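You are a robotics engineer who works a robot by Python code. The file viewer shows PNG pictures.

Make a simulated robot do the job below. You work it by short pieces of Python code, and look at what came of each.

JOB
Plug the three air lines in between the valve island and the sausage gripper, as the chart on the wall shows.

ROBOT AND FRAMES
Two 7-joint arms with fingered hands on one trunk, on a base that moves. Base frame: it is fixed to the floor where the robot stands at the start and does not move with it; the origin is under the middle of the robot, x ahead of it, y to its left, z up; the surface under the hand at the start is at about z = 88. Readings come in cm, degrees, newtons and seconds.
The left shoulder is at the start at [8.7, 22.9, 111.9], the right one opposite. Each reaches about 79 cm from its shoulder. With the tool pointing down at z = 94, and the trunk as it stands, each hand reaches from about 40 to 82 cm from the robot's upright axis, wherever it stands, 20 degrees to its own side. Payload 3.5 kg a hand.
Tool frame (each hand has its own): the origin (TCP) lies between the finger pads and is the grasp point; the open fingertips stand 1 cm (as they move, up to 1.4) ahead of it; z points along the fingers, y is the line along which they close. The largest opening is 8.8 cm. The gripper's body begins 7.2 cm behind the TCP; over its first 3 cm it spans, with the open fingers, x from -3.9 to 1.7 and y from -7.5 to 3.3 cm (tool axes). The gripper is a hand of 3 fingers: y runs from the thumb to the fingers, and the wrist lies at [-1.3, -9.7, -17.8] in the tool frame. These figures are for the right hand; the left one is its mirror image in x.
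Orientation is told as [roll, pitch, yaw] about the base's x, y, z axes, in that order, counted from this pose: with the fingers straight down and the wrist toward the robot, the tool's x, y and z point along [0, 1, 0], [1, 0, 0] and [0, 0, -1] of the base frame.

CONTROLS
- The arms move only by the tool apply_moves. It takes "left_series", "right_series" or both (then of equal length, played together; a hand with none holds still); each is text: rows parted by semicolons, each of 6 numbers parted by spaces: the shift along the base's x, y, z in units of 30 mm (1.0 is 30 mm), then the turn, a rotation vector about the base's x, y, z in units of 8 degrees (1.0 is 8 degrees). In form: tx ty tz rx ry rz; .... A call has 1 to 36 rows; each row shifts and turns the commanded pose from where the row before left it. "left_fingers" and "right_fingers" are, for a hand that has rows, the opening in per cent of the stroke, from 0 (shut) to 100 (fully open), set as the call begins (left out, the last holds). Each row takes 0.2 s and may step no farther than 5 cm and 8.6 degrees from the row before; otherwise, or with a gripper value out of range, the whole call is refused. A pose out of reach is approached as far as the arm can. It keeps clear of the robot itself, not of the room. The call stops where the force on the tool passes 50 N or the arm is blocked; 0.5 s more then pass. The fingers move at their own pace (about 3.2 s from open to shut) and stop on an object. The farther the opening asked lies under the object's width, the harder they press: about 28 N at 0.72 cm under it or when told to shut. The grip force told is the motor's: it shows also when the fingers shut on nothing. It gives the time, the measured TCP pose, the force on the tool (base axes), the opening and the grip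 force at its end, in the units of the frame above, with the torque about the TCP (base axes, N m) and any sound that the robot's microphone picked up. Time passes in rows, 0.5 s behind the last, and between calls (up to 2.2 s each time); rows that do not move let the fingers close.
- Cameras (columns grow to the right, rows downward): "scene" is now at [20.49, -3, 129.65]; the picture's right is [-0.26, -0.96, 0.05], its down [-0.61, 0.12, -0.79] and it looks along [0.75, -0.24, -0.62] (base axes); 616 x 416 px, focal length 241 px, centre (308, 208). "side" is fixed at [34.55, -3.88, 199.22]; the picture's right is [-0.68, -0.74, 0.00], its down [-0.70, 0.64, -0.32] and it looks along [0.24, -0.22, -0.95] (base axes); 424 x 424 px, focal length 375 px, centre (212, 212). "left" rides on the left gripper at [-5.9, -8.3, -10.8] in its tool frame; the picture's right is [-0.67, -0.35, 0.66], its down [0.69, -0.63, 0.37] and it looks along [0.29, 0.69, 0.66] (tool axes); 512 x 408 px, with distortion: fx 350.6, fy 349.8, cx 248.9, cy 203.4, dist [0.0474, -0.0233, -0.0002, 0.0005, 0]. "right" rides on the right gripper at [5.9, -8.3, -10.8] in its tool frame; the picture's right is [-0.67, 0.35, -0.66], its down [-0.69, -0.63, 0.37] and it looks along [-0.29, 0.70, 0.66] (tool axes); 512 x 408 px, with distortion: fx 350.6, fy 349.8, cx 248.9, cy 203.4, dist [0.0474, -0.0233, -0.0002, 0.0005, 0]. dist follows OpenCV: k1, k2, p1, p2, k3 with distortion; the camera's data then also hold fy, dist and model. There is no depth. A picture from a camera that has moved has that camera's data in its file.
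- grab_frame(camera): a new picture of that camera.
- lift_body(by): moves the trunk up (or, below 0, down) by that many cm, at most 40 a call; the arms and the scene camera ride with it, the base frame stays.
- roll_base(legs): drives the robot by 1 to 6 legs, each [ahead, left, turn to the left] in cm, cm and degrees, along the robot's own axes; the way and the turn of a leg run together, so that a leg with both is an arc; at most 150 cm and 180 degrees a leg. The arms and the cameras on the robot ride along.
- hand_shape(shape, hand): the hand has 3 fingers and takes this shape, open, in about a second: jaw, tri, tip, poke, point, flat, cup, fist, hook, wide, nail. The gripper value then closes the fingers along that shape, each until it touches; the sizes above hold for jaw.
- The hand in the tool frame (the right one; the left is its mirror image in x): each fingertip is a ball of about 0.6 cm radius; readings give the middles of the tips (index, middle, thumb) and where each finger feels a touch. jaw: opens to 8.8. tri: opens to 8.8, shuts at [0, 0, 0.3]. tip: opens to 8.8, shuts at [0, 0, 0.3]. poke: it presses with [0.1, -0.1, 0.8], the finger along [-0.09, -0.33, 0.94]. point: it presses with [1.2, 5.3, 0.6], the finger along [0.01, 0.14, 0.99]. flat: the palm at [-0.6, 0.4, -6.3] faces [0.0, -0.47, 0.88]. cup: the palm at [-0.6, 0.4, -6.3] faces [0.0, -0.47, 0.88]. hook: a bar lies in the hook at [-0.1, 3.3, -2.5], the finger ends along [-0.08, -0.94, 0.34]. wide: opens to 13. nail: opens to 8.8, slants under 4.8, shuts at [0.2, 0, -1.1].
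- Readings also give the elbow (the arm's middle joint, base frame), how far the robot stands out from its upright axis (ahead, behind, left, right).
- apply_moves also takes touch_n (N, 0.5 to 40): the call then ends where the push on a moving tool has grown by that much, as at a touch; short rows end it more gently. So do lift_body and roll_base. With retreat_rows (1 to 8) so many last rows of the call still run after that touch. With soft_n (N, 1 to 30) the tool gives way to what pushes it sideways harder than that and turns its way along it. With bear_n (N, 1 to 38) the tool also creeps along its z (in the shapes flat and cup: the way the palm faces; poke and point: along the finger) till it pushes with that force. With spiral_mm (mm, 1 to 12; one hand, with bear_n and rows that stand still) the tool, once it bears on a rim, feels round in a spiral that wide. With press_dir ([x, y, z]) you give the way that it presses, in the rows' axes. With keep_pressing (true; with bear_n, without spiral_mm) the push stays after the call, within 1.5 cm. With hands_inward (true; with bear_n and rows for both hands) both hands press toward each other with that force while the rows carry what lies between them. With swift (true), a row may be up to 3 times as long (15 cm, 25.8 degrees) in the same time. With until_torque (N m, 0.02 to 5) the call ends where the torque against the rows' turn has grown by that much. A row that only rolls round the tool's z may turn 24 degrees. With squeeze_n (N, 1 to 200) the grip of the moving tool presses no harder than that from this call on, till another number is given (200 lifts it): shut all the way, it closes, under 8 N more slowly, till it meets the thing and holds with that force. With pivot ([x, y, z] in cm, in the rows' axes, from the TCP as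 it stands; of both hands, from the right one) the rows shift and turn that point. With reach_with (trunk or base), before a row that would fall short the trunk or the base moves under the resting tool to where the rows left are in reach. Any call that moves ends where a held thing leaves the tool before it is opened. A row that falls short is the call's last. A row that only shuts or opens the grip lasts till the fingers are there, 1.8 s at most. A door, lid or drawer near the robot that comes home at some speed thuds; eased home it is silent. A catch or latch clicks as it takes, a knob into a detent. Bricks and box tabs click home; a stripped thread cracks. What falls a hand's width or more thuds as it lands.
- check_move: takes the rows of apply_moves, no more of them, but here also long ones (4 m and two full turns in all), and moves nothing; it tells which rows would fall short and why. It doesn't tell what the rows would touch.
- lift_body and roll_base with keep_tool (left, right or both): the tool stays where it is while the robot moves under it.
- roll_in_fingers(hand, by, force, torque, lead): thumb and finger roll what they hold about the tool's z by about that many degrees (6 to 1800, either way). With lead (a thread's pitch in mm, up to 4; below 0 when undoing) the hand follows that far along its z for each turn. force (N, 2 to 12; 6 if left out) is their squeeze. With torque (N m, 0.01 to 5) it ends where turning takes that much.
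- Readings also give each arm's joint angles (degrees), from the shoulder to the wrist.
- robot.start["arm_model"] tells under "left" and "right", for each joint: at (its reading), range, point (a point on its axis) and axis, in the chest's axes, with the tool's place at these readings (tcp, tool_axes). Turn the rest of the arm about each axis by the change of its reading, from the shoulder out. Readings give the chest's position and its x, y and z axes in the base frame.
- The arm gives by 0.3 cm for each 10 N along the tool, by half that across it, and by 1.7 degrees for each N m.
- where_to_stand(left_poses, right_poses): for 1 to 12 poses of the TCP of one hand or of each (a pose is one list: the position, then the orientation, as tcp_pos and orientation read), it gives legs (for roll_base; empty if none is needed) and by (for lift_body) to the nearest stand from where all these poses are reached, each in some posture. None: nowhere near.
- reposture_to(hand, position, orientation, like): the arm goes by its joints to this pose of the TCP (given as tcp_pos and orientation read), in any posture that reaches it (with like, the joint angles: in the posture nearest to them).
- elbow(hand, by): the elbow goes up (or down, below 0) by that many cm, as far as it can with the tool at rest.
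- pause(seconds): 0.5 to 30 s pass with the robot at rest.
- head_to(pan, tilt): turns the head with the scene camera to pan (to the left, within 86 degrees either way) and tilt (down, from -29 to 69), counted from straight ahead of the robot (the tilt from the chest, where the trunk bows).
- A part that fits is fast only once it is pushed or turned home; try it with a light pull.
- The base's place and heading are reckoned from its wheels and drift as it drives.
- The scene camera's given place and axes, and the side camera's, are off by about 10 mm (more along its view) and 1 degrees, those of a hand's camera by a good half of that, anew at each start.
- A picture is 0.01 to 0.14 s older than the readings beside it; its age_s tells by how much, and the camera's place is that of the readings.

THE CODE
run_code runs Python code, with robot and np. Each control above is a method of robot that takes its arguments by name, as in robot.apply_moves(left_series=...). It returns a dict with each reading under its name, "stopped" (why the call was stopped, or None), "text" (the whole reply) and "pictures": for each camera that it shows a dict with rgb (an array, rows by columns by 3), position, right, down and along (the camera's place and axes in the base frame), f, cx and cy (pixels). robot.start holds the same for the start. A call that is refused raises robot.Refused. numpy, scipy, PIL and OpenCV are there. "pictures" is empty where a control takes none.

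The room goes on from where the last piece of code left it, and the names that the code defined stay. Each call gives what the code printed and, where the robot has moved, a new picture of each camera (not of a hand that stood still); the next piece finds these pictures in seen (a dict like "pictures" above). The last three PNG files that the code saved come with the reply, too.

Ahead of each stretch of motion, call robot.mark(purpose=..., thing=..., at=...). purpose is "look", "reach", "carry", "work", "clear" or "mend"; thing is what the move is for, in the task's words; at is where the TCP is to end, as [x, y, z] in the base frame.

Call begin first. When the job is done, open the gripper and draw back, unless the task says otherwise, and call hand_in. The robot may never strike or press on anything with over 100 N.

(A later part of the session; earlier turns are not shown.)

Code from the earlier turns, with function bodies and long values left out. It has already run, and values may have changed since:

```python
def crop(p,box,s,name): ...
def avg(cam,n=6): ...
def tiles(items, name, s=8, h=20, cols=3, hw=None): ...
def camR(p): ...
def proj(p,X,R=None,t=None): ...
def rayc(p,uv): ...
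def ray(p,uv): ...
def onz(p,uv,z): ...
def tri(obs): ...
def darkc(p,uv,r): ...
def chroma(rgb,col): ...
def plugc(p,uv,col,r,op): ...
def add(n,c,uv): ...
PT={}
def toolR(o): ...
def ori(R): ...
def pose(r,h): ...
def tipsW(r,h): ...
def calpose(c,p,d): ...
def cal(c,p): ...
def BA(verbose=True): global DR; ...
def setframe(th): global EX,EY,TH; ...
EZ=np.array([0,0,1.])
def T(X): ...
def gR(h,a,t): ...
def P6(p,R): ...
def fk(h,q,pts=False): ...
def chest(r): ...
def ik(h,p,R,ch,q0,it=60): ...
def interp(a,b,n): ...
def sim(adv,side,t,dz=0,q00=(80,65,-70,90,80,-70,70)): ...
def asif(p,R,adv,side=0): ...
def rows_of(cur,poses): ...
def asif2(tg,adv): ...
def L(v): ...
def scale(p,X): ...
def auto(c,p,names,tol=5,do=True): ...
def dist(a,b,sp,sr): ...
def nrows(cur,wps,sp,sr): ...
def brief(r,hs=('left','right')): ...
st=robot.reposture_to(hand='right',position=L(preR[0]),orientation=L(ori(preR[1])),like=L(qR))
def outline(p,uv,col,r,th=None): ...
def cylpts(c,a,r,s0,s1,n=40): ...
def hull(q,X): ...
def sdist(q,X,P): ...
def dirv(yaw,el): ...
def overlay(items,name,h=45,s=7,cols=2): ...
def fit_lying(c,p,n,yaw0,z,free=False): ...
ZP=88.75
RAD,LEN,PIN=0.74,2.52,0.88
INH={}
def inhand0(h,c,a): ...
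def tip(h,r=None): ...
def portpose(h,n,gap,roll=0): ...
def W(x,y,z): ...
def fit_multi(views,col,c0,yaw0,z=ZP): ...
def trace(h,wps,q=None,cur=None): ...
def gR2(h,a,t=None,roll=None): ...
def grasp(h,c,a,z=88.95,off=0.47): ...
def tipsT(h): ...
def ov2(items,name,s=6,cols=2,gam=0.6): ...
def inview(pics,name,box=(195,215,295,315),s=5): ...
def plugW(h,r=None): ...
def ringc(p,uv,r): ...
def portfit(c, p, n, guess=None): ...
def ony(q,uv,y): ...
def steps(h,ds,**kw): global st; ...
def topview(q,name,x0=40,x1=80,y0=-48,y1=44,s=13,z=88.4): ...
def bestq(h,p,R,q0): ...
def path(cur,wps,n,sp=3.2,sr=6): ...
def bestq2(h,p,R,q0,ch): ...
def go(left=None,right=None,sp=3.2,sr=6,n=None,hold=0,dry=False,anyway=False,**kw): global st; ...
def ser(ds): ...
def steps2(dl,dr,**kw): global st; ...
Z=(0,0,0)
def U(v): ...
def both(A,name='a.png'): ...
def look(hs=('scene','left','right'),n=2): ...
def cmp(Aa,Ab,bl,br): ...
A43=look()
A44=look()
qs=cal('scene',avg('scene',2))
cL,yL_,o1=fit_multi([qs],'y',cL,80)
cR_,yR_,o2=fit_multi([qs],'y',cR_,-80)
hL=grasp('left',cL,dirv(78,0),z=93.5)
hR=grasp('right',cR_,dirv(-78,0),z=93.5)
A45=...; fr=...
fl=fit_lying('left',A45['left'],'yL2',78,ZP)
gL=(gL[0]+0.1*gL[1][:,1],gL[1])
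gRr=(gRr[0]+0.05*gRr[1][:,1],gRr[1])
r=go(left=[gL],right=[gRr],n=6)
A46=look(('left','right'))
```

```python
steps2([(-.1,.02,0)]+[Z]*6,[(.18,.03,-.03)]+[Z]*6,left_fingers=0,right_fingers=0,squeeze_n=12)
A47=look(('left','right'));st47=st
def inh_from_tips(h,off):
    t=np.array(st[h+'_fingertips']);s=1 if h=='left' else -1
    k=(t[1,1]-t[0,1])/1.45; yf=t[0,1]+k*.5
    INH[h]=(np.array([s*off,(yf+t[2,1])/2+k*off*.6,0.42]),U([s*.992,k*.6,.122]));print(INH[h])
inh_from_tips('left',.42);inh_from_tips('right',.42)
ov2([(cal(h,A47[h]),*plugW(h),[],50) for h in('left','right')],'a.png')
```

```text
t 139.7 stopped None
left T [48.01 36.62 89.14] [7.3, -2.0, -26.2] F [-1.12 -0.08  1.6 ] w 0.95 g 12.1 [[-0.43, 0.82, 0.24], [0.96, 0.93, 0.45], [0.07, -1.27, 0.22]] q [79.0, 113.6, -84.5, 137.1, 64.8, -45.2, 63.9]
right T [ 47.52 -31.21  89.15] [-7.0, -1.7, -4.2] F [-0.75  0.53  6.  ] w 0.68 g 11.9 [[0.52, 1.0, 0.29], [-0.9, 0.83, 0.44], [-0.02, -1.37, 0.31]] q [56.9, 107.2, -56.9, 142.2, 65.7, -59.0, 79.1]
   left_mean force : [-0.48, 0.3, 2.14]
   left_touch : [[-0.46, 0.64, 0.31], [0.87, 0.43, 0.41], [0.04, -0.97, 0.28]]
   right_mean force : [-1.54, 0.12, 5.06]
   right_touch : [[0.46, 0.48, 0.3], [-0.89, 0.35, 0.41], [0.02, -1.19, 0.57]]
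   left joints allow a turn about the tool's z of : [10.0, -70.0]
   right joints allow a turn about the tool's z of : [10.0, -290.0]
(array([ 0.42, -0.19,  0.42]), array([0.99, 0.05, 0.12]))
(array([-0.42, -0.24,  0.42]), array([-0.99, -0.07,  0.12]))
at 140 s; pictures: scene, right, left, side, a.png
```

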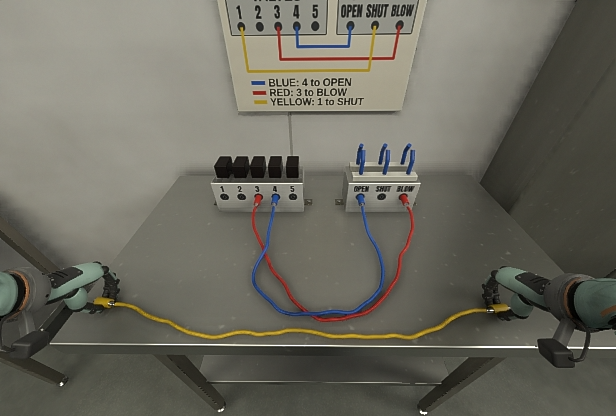

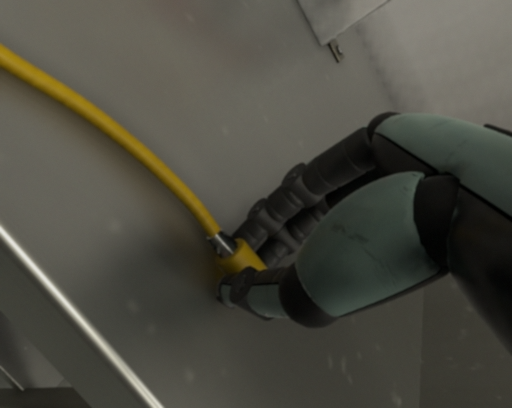

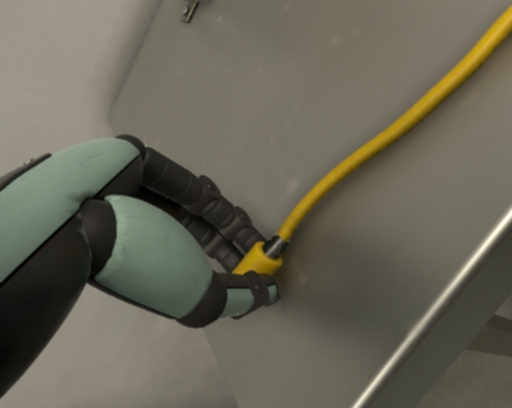

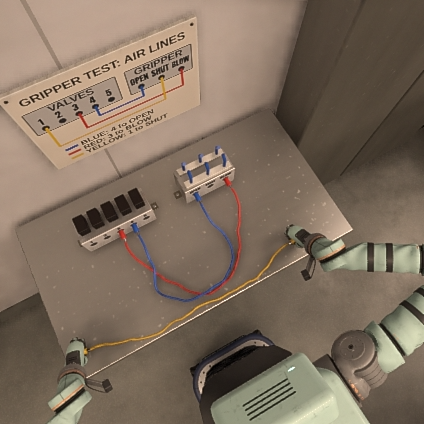

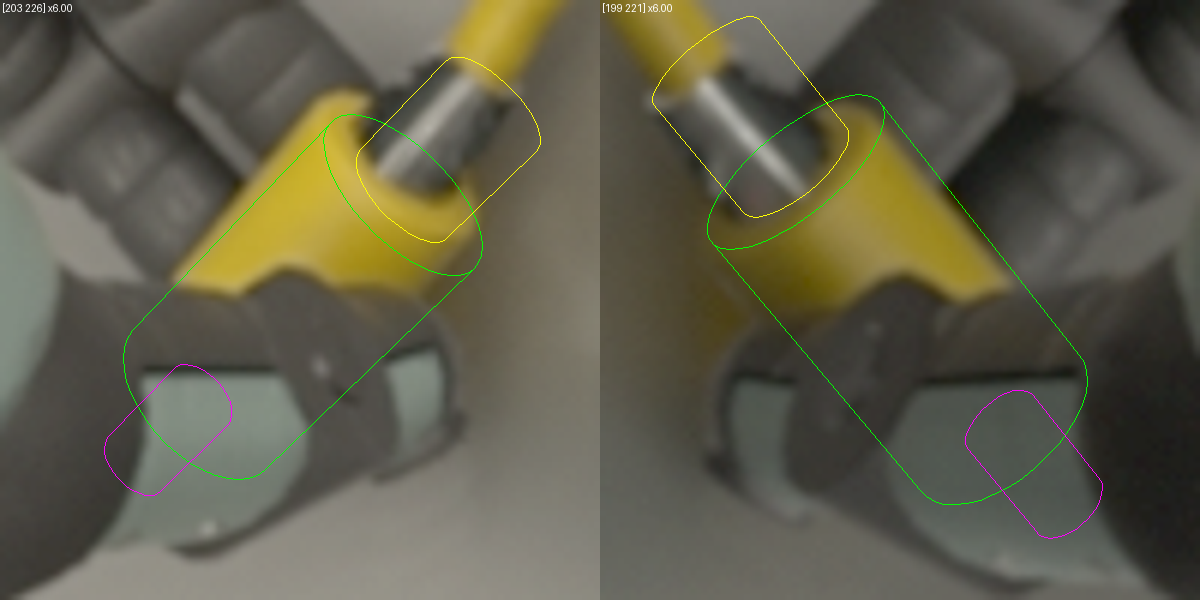

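```python
INH['left']=(np.array([0.38,-0.17,0.4]),U([0.992,-0.02,0.122]));INH['right']=(np.array([-0.45,-0.28,0.42]),U([-0.992,-0.04,0.122]))
pl=portpose('left','v1',2.0);pr=portpose('right','SHUT',2.0,2)
pl=(pl[0]+0.1*EZ,pl[1]);pr=(pr[0]+0.15*EZ,pr[1])
wl=[(W(48.8,36.1,93.5),gR2('left',dirv(75,0))),(W(56,33,99.5),gR2('left',dirv(52,0))),(W(65,24,97.3),gR2('left',dirv(14,0))),pl]
wr=[(W(48.4,-30.8,93.5),gR2('right',dirv(-76,0))),(W(56,-27.7,99.5),gR2('right',dirv(-52,0))),(W(65,-18,97.3),gR2('right',dirv(-12,0))),pr]
robot.mark(purpose='carry',thing='yellow air line to valve port 1 and SHUT',at=L(pl[0]))
r=go(left=wl,right=wr,sp=2.6,sr=7);print(T(pl[0]),T(pr[0]))
if r:
    A48=look();st48=st;both(A48)
    for c_,n in(('left','v1'),('right','SHUT'),('scene','v2'),('scene','v5')):
        try: portfit(c_,A48[c_],n)
        except Exception as e: print(c_,n,e)
    for h,n in(('left','v1'),('right','SHUT')): print(T(tip(h)[0]),T(tip(h)[1]),T(PT[n]),proj(cal(h,A48[h]),PT[n]))
    tiles([(A48['left'],(200,330)),(A48['right'],(301,330))],'b.png',s=8,h=25,cols=2)
```

```text
t 143.3 stopped None
left T [68.86 21.34 93.43] [7.0, 0.1, -105.6] F [-0.22  1.28 -0.2 ] w 0.95 g 11.7 [[-0.43, 0.82, 0.24], [0.96, 0.93, 0.45], [0.1, -1.34, 0.15]] q [91.2, 57.5, -70.0, 62.0, 149.7, -85.5, -50.1]
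right T [ 68.84 -16.63  93.41] [-6.9, -2.3, 77.8] F [-0.05 -0.63  0.4 ] w 0.56 g 12.4 [[0.52, 1.0, 0.29], [-0.75, 0.79, 0.36], [-0.03, -1.38, 0.29]] q [82.6, 50.3, -49.7, 63.3, 137.3, -92.5, -39.9]
   left_touch : [[-0.51, 0.6, 0.28], [0.86, 0.47, 0.37], [0.12, -0.91, 0.3]]
   right_touch : [[0.47, 0.48, 0.47], [-0.79, 0.36, 0.43], [-0.03, -0.92, 0.42]]
   left joints allow a turn about the tool's z of : [30.0, -200.0]
   right joints allow a turn about the tool's z of : [160.0, -40.0]
[68.68 21.35 93.4 ] [ 68.66 -16.54  93.45]
left v1 dy,dz,r [-0.01  0.11  1.04] [206.42 326.68] 140 0.3
right SHUT dy,dz,r [-0.18  0.21  1.02] [299.72 333.56] 166 0.18
scene v2 dy,dz,r [-0.   -0.01  0.97] [241.1  196.68] 43 0.1
scene v5 dy,dz,r [ 0.01 -0.    0.97] [292.8  196.61] 43 0.1
[71.43 21.49 93.08] [ 1.   -0.01 -0.  ] [73.25 21.51 92.95] [208.25 326.99]
[ 71.49 -16.89  93.03] [ 1.   -0.01 -0.  ] [ 73.31 -16.78  92.93] [296.8 330.5]
at 143 s; pictures: scene, right, left, side, a.png, b.png
```

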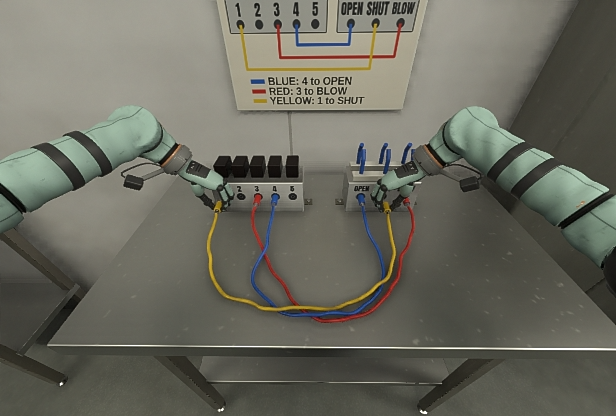

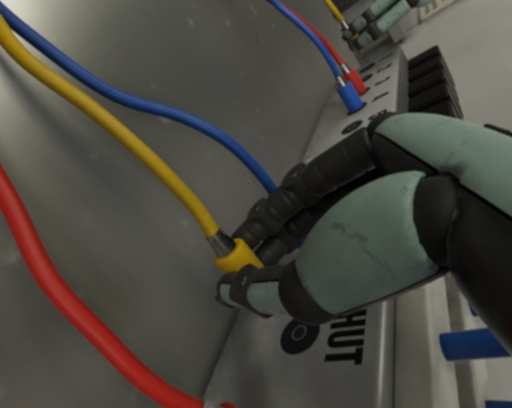

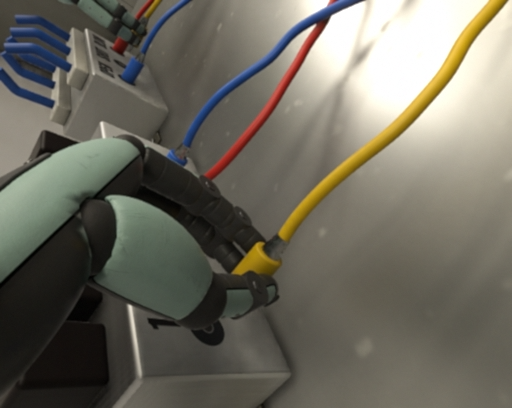

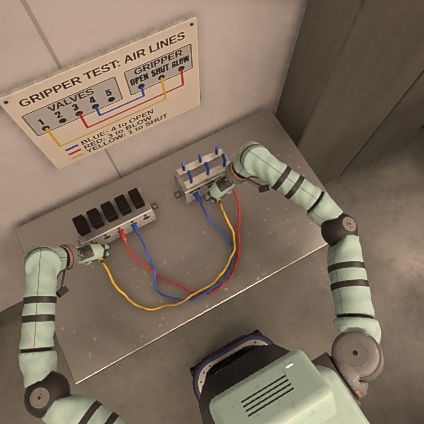

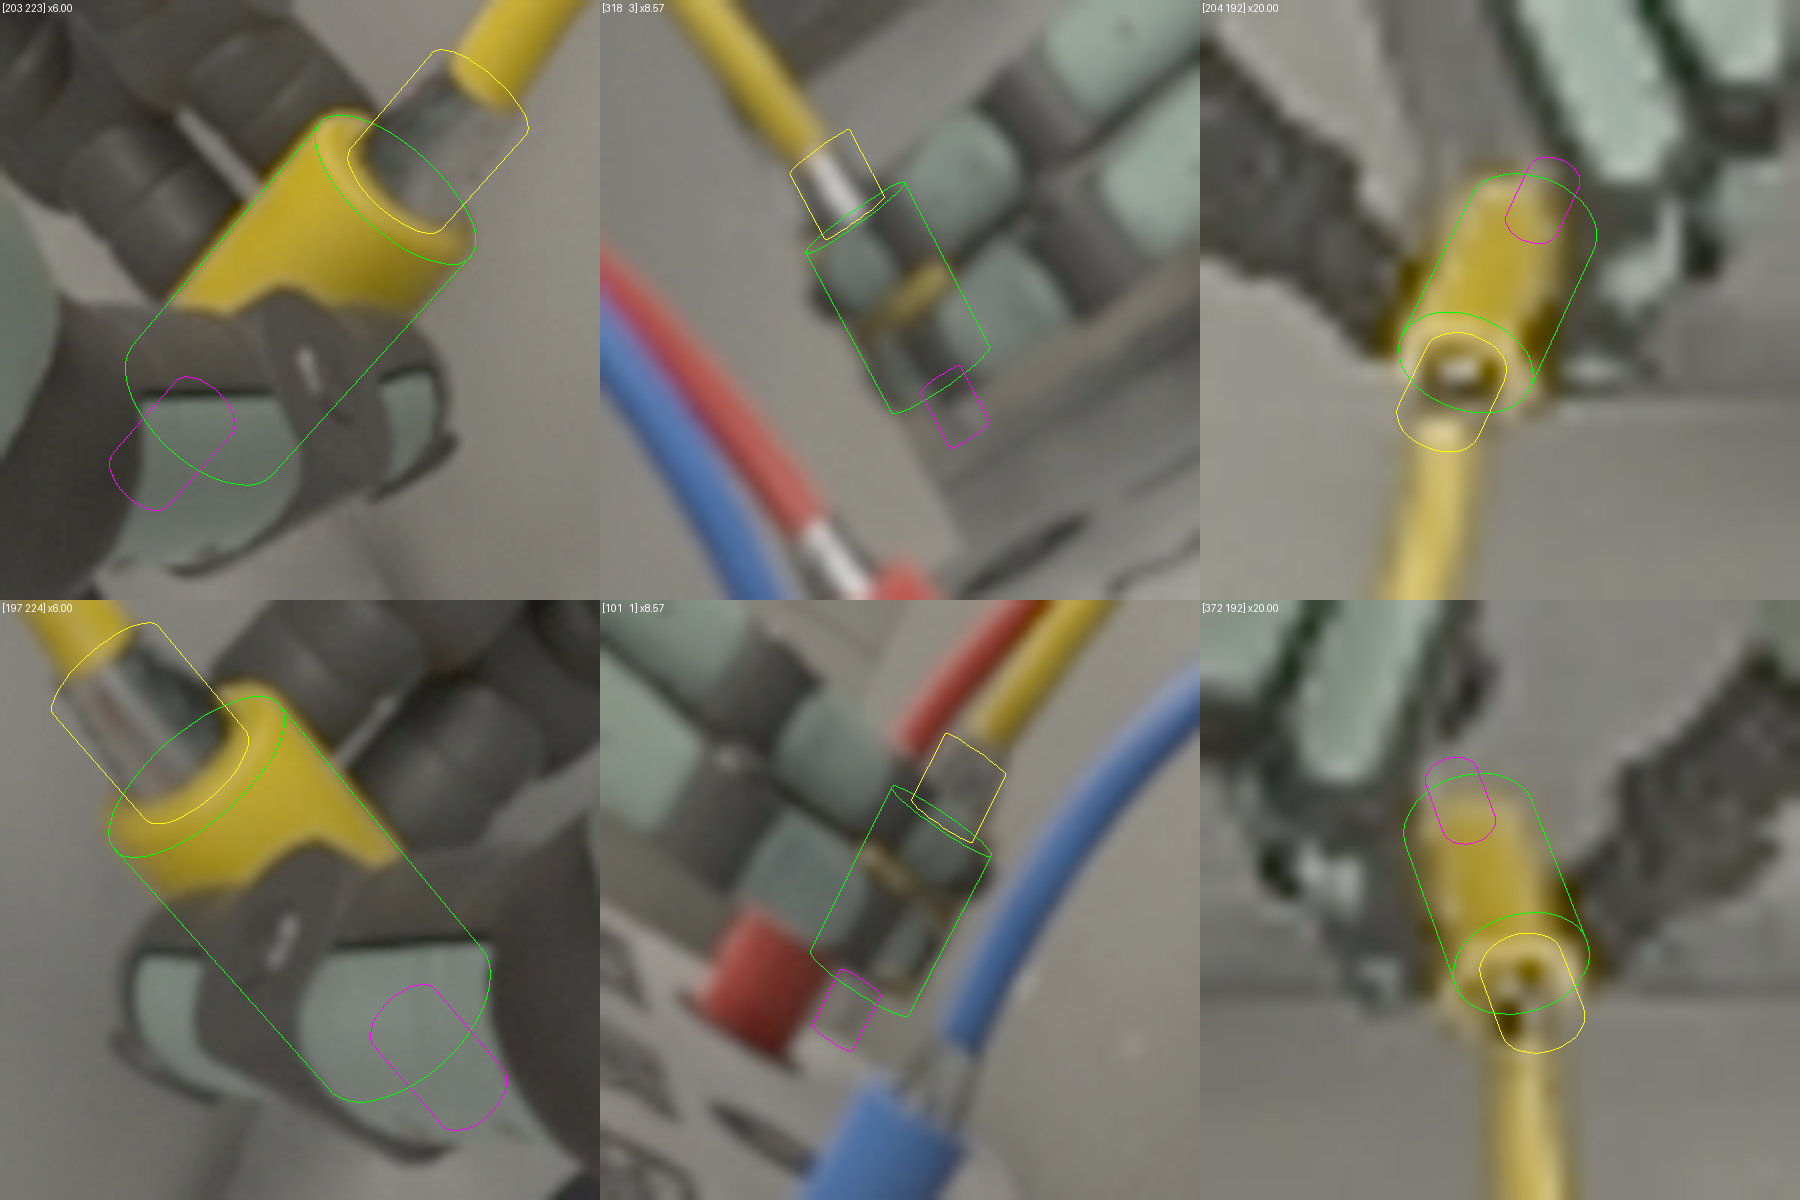

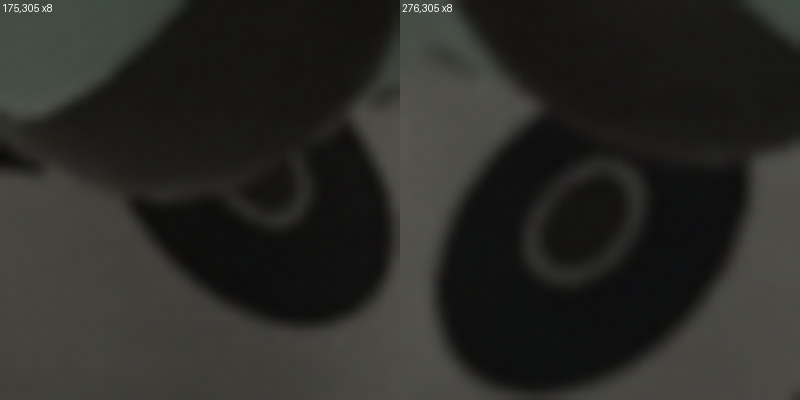

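```python
robot.mark(purpose='work',thing='yellow air line into valve port 1 and SHUT',at=L(PT['v1']-1.7*EX+0.3*EZ))
steps2([(.5,0,-.03),(.5,0,-.02),(.5,0,0),(.2,0,0)]+[(.15,0,0)]*6,[(.5,0,0),(.5,0,0),(.5,0,0),(.25,0,0)]+[(.15,0,0)]*6,touch_n=6)
A49=look();st49=st;cmp(A48,A49,226,383)
```

```text
t 145.8 stopped stopped in row 10 (right hand): the force on the tool changed by as much as was asked; the commanded pose now lies on the row's line, as far along as the tool got
left T [71.19 21.41 93.22] [7.0, 0.1, -105.7] F [-1.33 -0.03  0.4 ] w 0.96 g 11.8 [[-0.43, 0.82, 0.24], [0.96, 0.93, 0.45], [0.0, -1.25, 0.17]] q [89.1, 50.1, -60.6, 50.3, 145.5, -94.0, -49.4]
right T [ 71.06 -16.65  93.33] [-6.9, -2.3, 77.8] F [-1.49  2.62 -0.1 ] w 0.61 g 11.7 [[0.6, 0.92, 0.37], [-0.99, 0.78, 0.29], [-0.06, -1.37, 0.24]] q [85.7, 45.2, -49.7, 51.7, 138.0, -95.9, -44.1]
   left_touch : [[-0.5, 0.64, 0.36], [0.9, 0.52, 0.43], [0.17, -0.96, 0.29]]
   right_touch : [[0.55, 0.49, 0.41], [-0.95, 0.53, 0.47], [-0.06, -1.0, 0.36]]
   left joints allow a turn about the tool's z of : [20.0, -200.0]
   right joints allow a turn about the tool's z of : [170.0, -20.0]
   stopped in row 10 (right hand) : the force on the tool changed by as much as was asked; the commanded pose now lies on the row's line, as far along as the tool got
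at 146 s; pictures: scene, right, left, side, a.png, b.png, c.png
```

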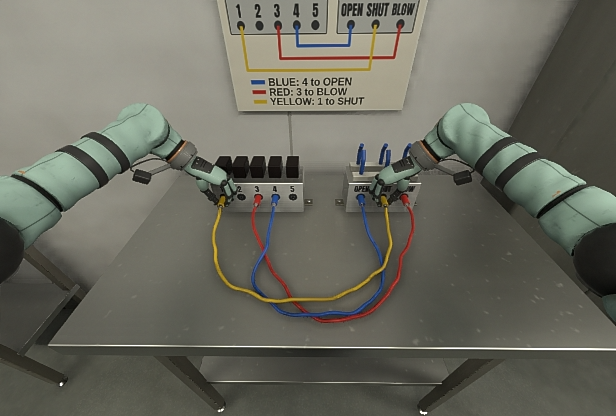

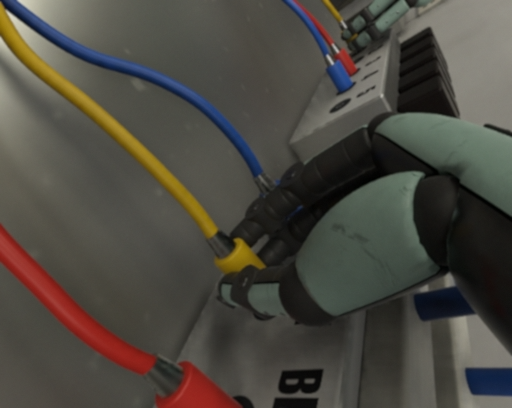

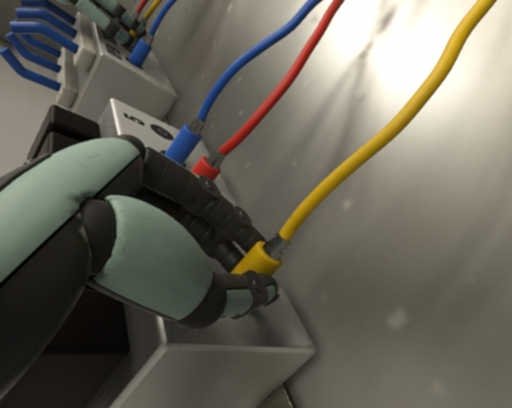

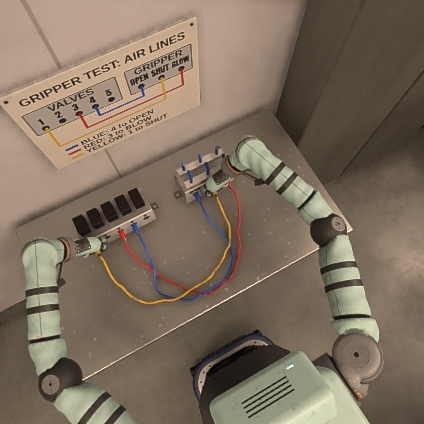

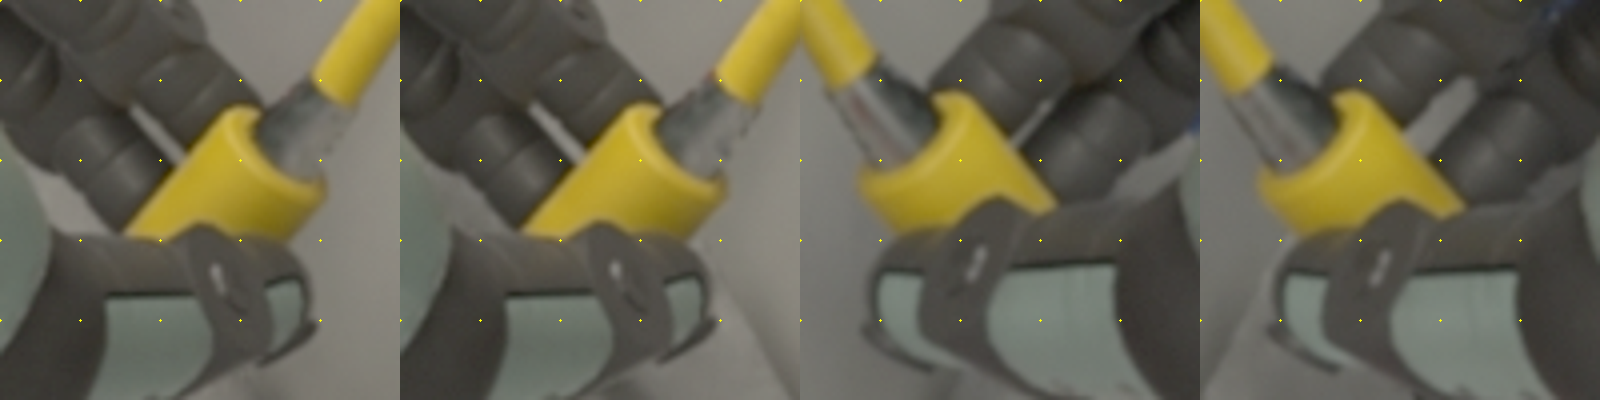

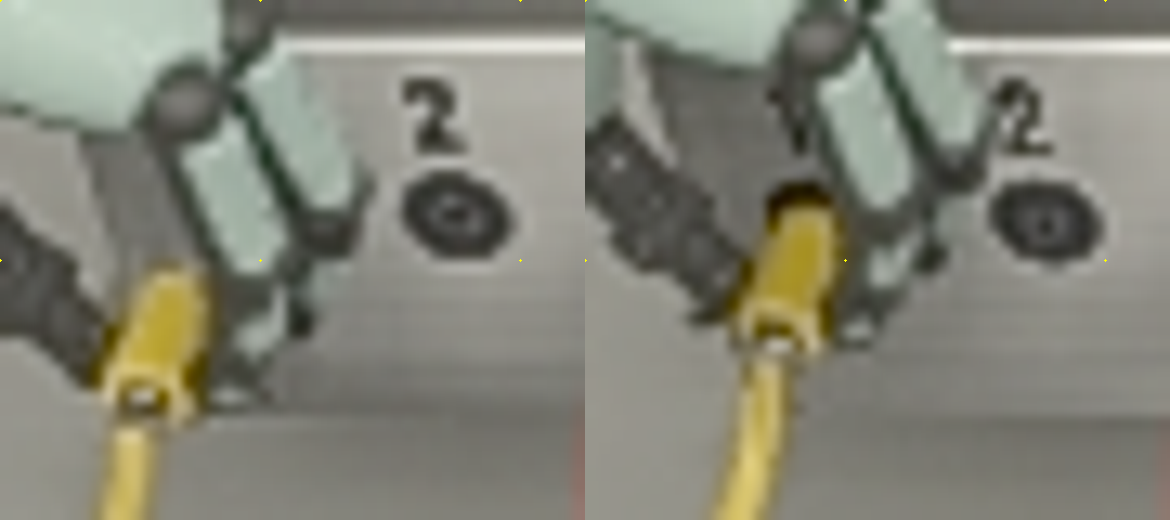

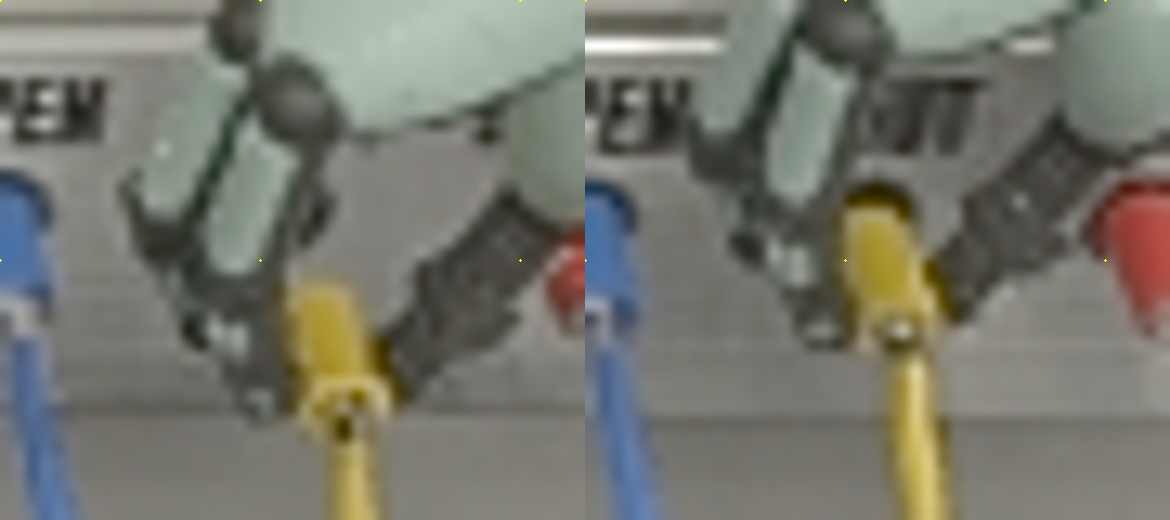

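```python
robot.mark(purpose='work',thing='yellow air line into SHUT',at=L(PT['SHUT']-1.4*EX+0.3*EZ))
steps('right',[(0,.07,-.03)]*4+[Z]*7,bear_n=17,press_dir=L(EX),squeeze_n=21)
robot.mark(purpose='work',thing='yellow air line into valve port 1',at=L(PT['v1']-1.4*EX+0.3*EZ))
steps('left',[(0,.035,-.03)]*4+[Z]*7,bear_n=17,press_dir=L(EX),squeeze_n=21)
A50=look();st50=st;cmp(A49,A50,226,383)
```

```text
t 148.3 stopped None
right T [ 71.55 -16.29  93.41] [-6.7, -2.2, 77.7] F [-13.63   0.89  -0.3 ] w 0.66 g 20.7 [[0.41, 0.76, 0.28], [-0.68, 0.63, 0.31], [0.35, -1.36, 0.3]] q [86.9, 43.1, -49.8, 47.4, 138.1, -97.0, -45.3]
   left_mean force : [0.1, -0.69, -0.27]
   left_touch : [[-0.35, 0.51, 0.27], [0.77, 0.47, 0.4], [0.15, -0.95, 0.33]]
   right_mean force : [-11.92, 4.14, 0.01]
   right_touch : [[0.5, 0.52, 0.31], [-0.73, 0.26, 0.32], [0.32, -0.93, 0.35]]
   right joints allow a turn about the tool's z of : [200.0, -10.0]
t 150.8 stopped None
left T [72.   21.34 93.38] [7.0, 0.1, -105.8] F [-12.22  -1.85   1.5 ] w 0.7 g 20.8 [[-0.58, 0.78, 0.33], [0.81, 0.9, 0.37], [-0.1, -1.3, 0.27]] q [90.6, 46.6, -60.3, 42.7, 146.4, -97.0, -51.5]
   left_mean force : [-10.31, -0.61, 0.83]
   left_touch : [[-0.52, 0.43, 0.33], [0.92, 0.56, 0.41], [-0.1, -0.92, 0.43]]
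   right_mean force : [-8.9, 1.96, 0.5]
   right_touch : [[0.68, 0.44, 0.33], [-1.0, 0.3, 0.3], [0.02, -1.12, 0.37]]
   left joints allow a turn about the tool's z of : [10.0, -200.0]
   heard : snap, snap
at 151 s; pictures: scene, right, left, side, a.png, b.png, c.png
```

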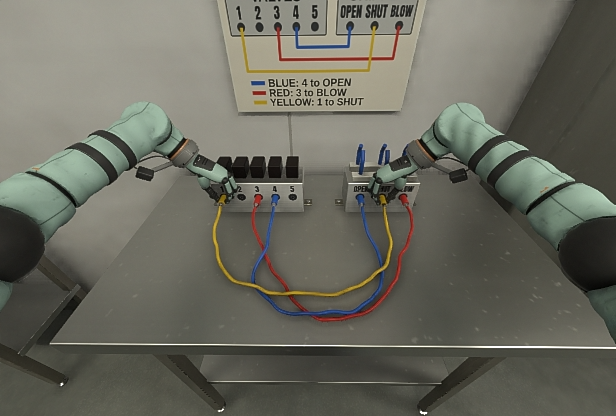

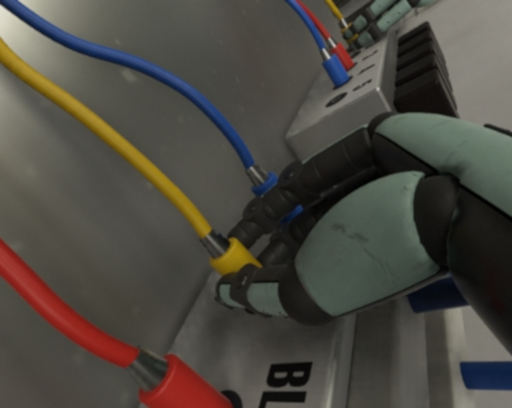

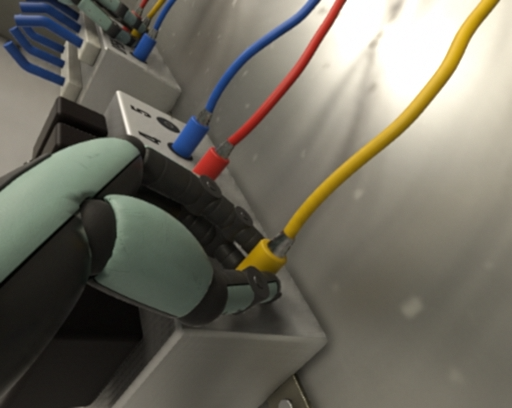

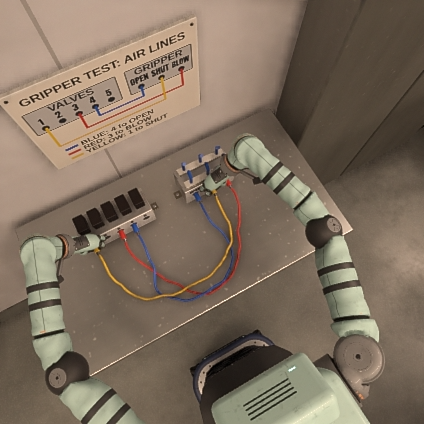

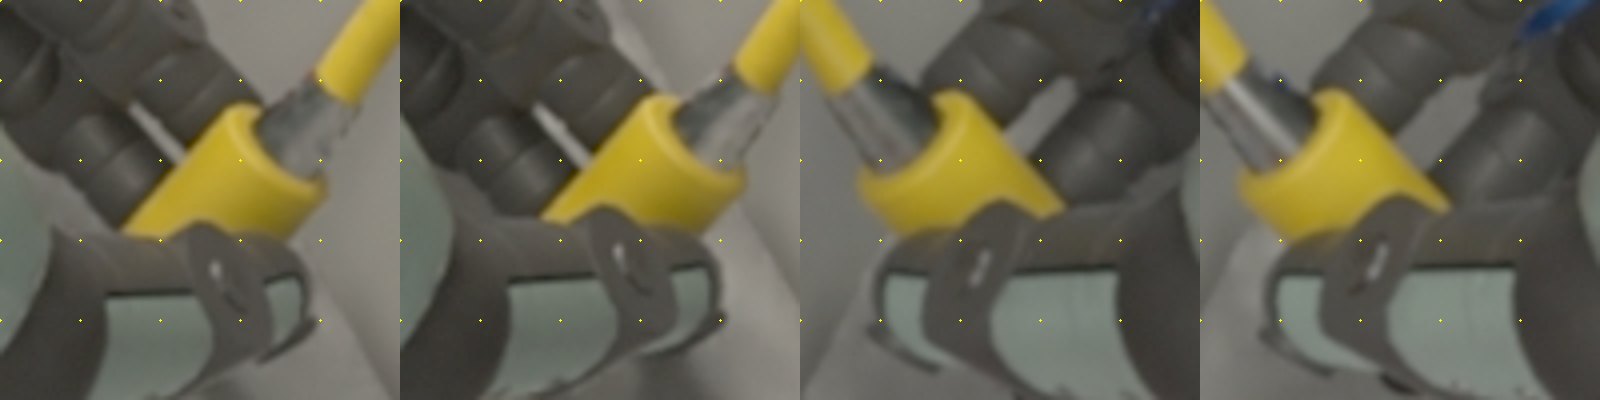

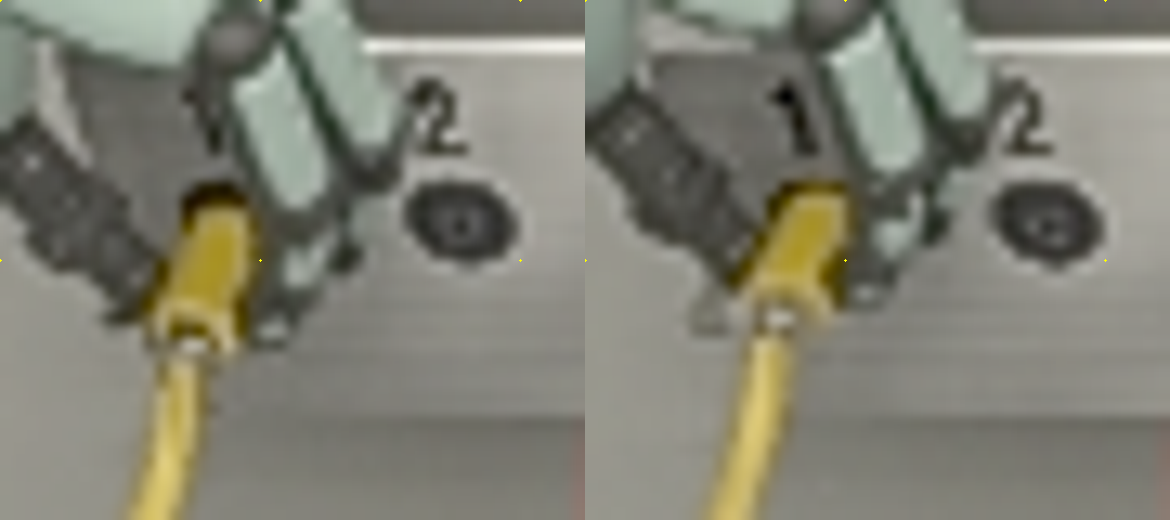

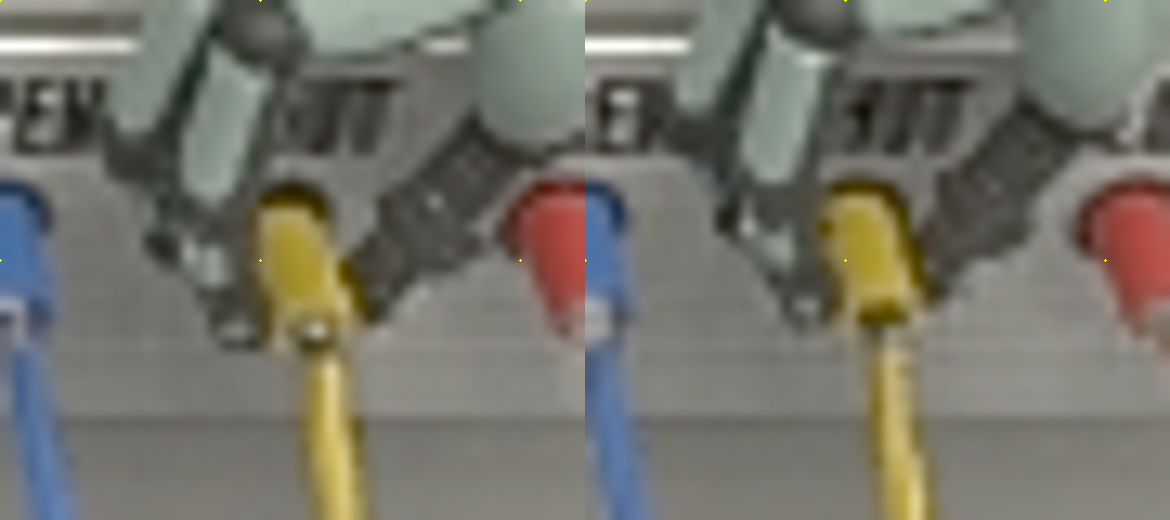

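```python
brief(st,['right'])
robot.mark(purpose='work',thing='yellow air line, light pull',at=L(np.array(st['left_tcp_pos'])-1.0*EX))
steps2([(-.35,0,.03),(-.35,-.02,.03),(-.25,-.02,.02),(-.2,0,0),Z,Z],[(-.3,-.06,.03),(-.3,-.06,.03),(-.25,-.05,.02),(-.2,0,0),Z,Z],squeeze_n=14)
A51=look();st51=st;cmp(A50,A51,226,383)
```

```text
t 150.8 stopped None
right T [ 71.76 -16.38  93.39] [-6.9, -2.3, 77.7] F [-7.06 -1.06 -0.1 ] w 0.48 g 20.8 [[0.71, 0.71, 0.31], [-0.99, 0.55, 0.27], [0.04, -1.37, 0.29]] q [87.2, 42.7, -49.8, 46.3, 138.0, -97.2, -45.7]
   left_mean force : [-10.31, -0.61, 0.83]
   left_touch : [[-0.52, 0.43, 0.33], [0.92, 0.56, 0.41], [-0.1, -0.92, 0.43]]
   right_mean force : [-8.9, 1.96, 0.5]
   right_touch : [[0.68, 0.44, 0.33], [-1.0, 0.3, 0.3], [0.02, -1.12, 0.37]]
   left joints allow a turn about the tool's z of : [10.0, -200.0]
   heard : snap, snap
t 152.4 stopped None
left T [71.29 21.44 93.21] [7.0, 0.0, -105.6] F [6.98 1.35 2.  ] w 0.69 g 14.0 [[-0.62, 0.71, 0.26], [0.88, 0.78, 0.41], [0.44, -1.42, 0.25]] q [87.4, 49.8, -56.0, 51.2, 142.6, -95.8, -47.5]
right T [ 71.33 -16.62  93.18] [-6.8, -2.2, 77.4] F [ 7.71 -0.73  1.1 ] w 0.49 g 13.4 [[0.53, 0.6, 0.33], [-0.67, 0.61, 0.26], [-0.54, -1.49, 0.28]] q [85.3, 45.7, -49.4, 53.1, 137.5, -95.4, -43.4]
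   left_mean force : [5.97, -1.52, 2.12]
   left_touch : [[-0.58, 0.41, 0.38], [0.92, 0.41, 0.43], [0.36, -1.05, 0.24]]
   right_mean force : [6.06, -1.67, 0.23]
   right_touch : [[0.48, 0.3, 0.42], [-0.63, 0.26, 0.4], [-0.38, -1.23, 0.46]]
   left joints allow a turn about the tool's z of : [20.0, -200.0]
   right joints allow a turn about the tool's z of : [170.0, -20.0]
at 152 s; pictures: scene, right, left, side, a.png, b.png, c.png
```

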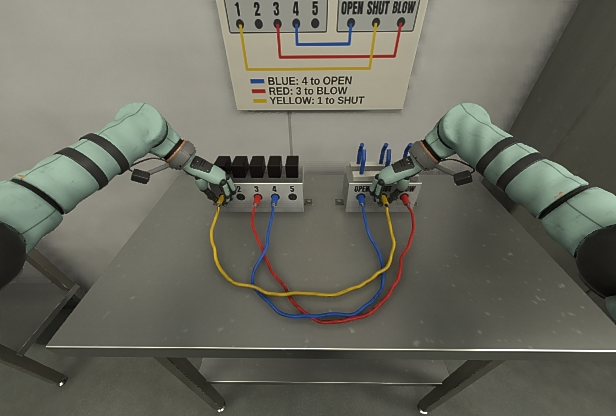

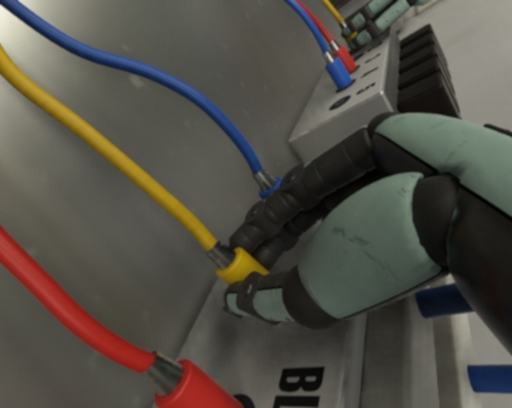

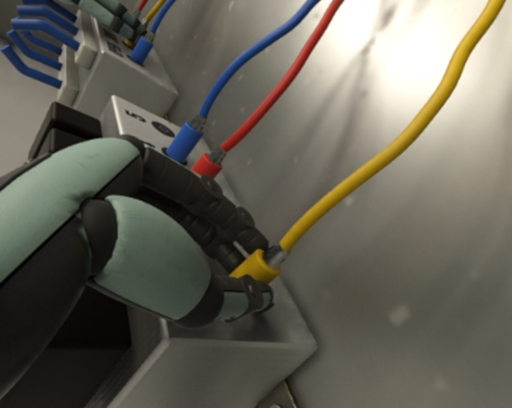

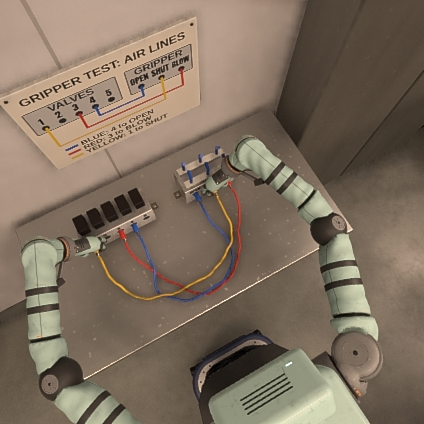

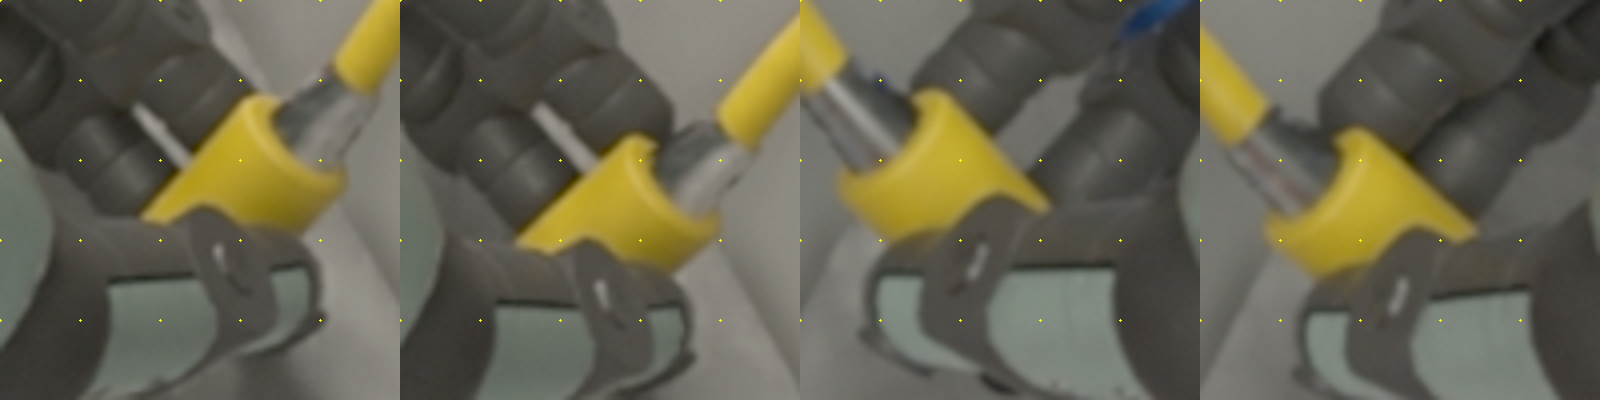

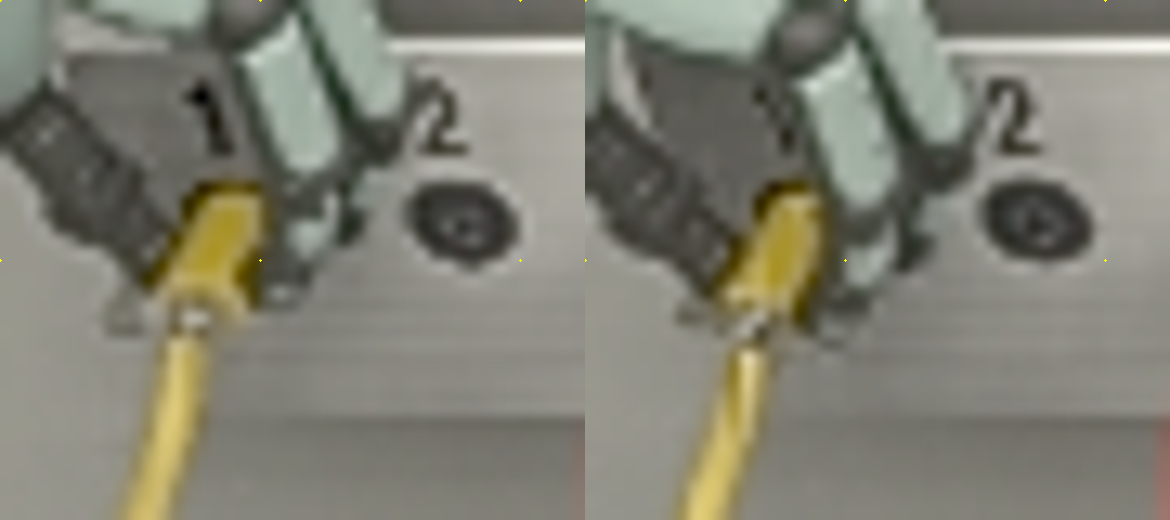

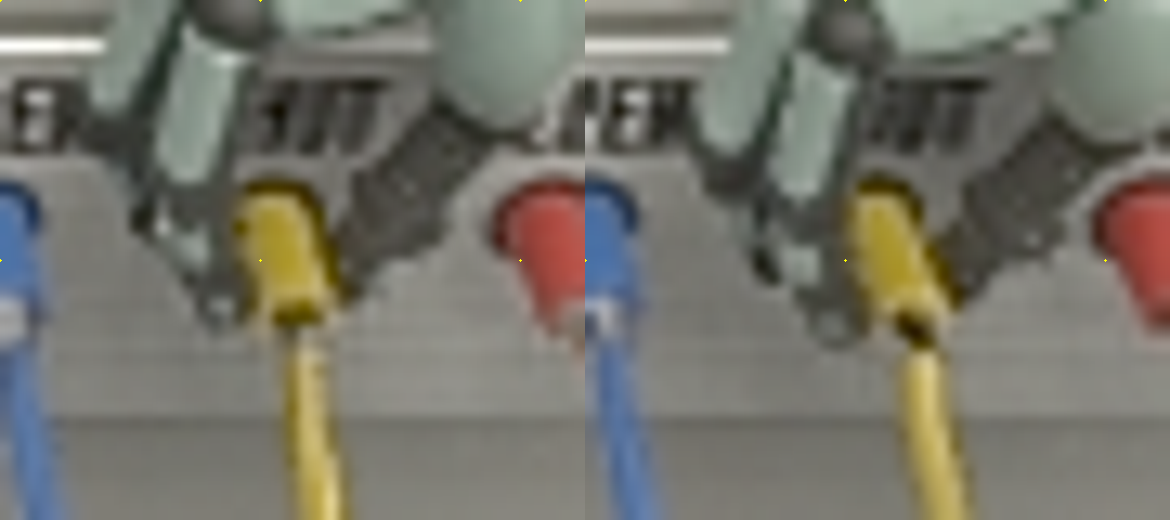

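```python
eL=(W(59,29,106),gR2('left',dirv(50,0)));eR=(W(59,-30,106),gR2('right',dirv(-50,0)))
robot.mark(purpose='clear',thing='yellow air line',at=L(eL[0]))
steps2([(.15,0,0),(.05,0,0),(0,0,.2),(-.1,0,.9),(-.4,0,1.9)],[(.15,0,0),(.05,0,0),(0,0,.2),(-.1,0,.9),(-.4,0,1.9)],left_fingers=30,right_fingers=27)
go(left=[(W(67.5,23,101),gR2('left',dirv(10,0))),eL],right=[(W(67.5,-19,101),gR2('right',dirv(-10,0))),eR],sp=2.6,sr=7,left_fingers=100,right_fingers=100)
A52=look(('scene','left','right'),4);st52=st
it=[]
for h,ns in(('left',('v1','v3','v4')),('right',('OPEN','SHUT','BLOW'))):
    for n in ns: it.append((cal(h,A52[h]),PT[n]-LEN/2*EX,EX,[],40))
ov2(it,'a.png',cols=3,gam=.8);crop(A52['scene'],(190,130,440,340),4,'b.png')
```

```text
t 154.4 stopped None
left T [70.82 21.37 96.11] [6.8, 0.2, -105.8] F [-0.15  0.58  0.2 ] w 2.74 g 0.0 [[-0.44, 1.92, 0.28], [0.9, 1.9, 0.24], [0.15, -1.98, 0.16]] q [89.9, 50.5, -55.5, 51.1, 144.4, -99.2, -44.3]
right T [ 70.61 -16.67  96.44] [-6.9, -2.3, 77.7] F [ 0.92 -0.39 -0.5 ] w 2.5 g 0.1 [[0.47, 1.72, 0.28], [-0.96, 1.89, 0.22], [0.05, -1.93, 0.21]] q [87.7, 47.1, -49.0, 54.3, 139.6, -98.5, -39.7]
   left joints allow a turn about the tool's z of : [20.0, -200.0]
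   right joints allow a turn about the tool's z of : [190.0, -20.0]
t 157.0 stopped None
left T [ 59.11  28.9  106.11] [7.2, -2.1, -54.1] F [-0.99 -0.56 -0.6 ] w 8.28 g 0.1 [[-0.61, 4.89, 0.2], [0.91, 4.94, 0.34], [0.01, -4.98, 0.11]] q [90.9, 92.3, -58.3, 107.5, 121.4, -72.3, 18.5]
right T [ 59.03 -29.78 105.86] [-7.1, -1.9, 26.3] F [ 0.05 -0.19  0.5 ] w 8.19 g 0.2 [[0.47, 4.63, 0.28], [-0.91, 5.0, 0.35], [-0.01, -4.97, 0.09]] q [81.5, 92.4, -48.0, 106.0, 122.6, -75.4, 16.3]
   left joints allow a turn about the tool's z of : [60.0, -130.0]
   right joints allow a turn about the tool's z of : [110.0, -60.0]
at 162 s; pictures: scene, right, left, side, a.png, b.png
```

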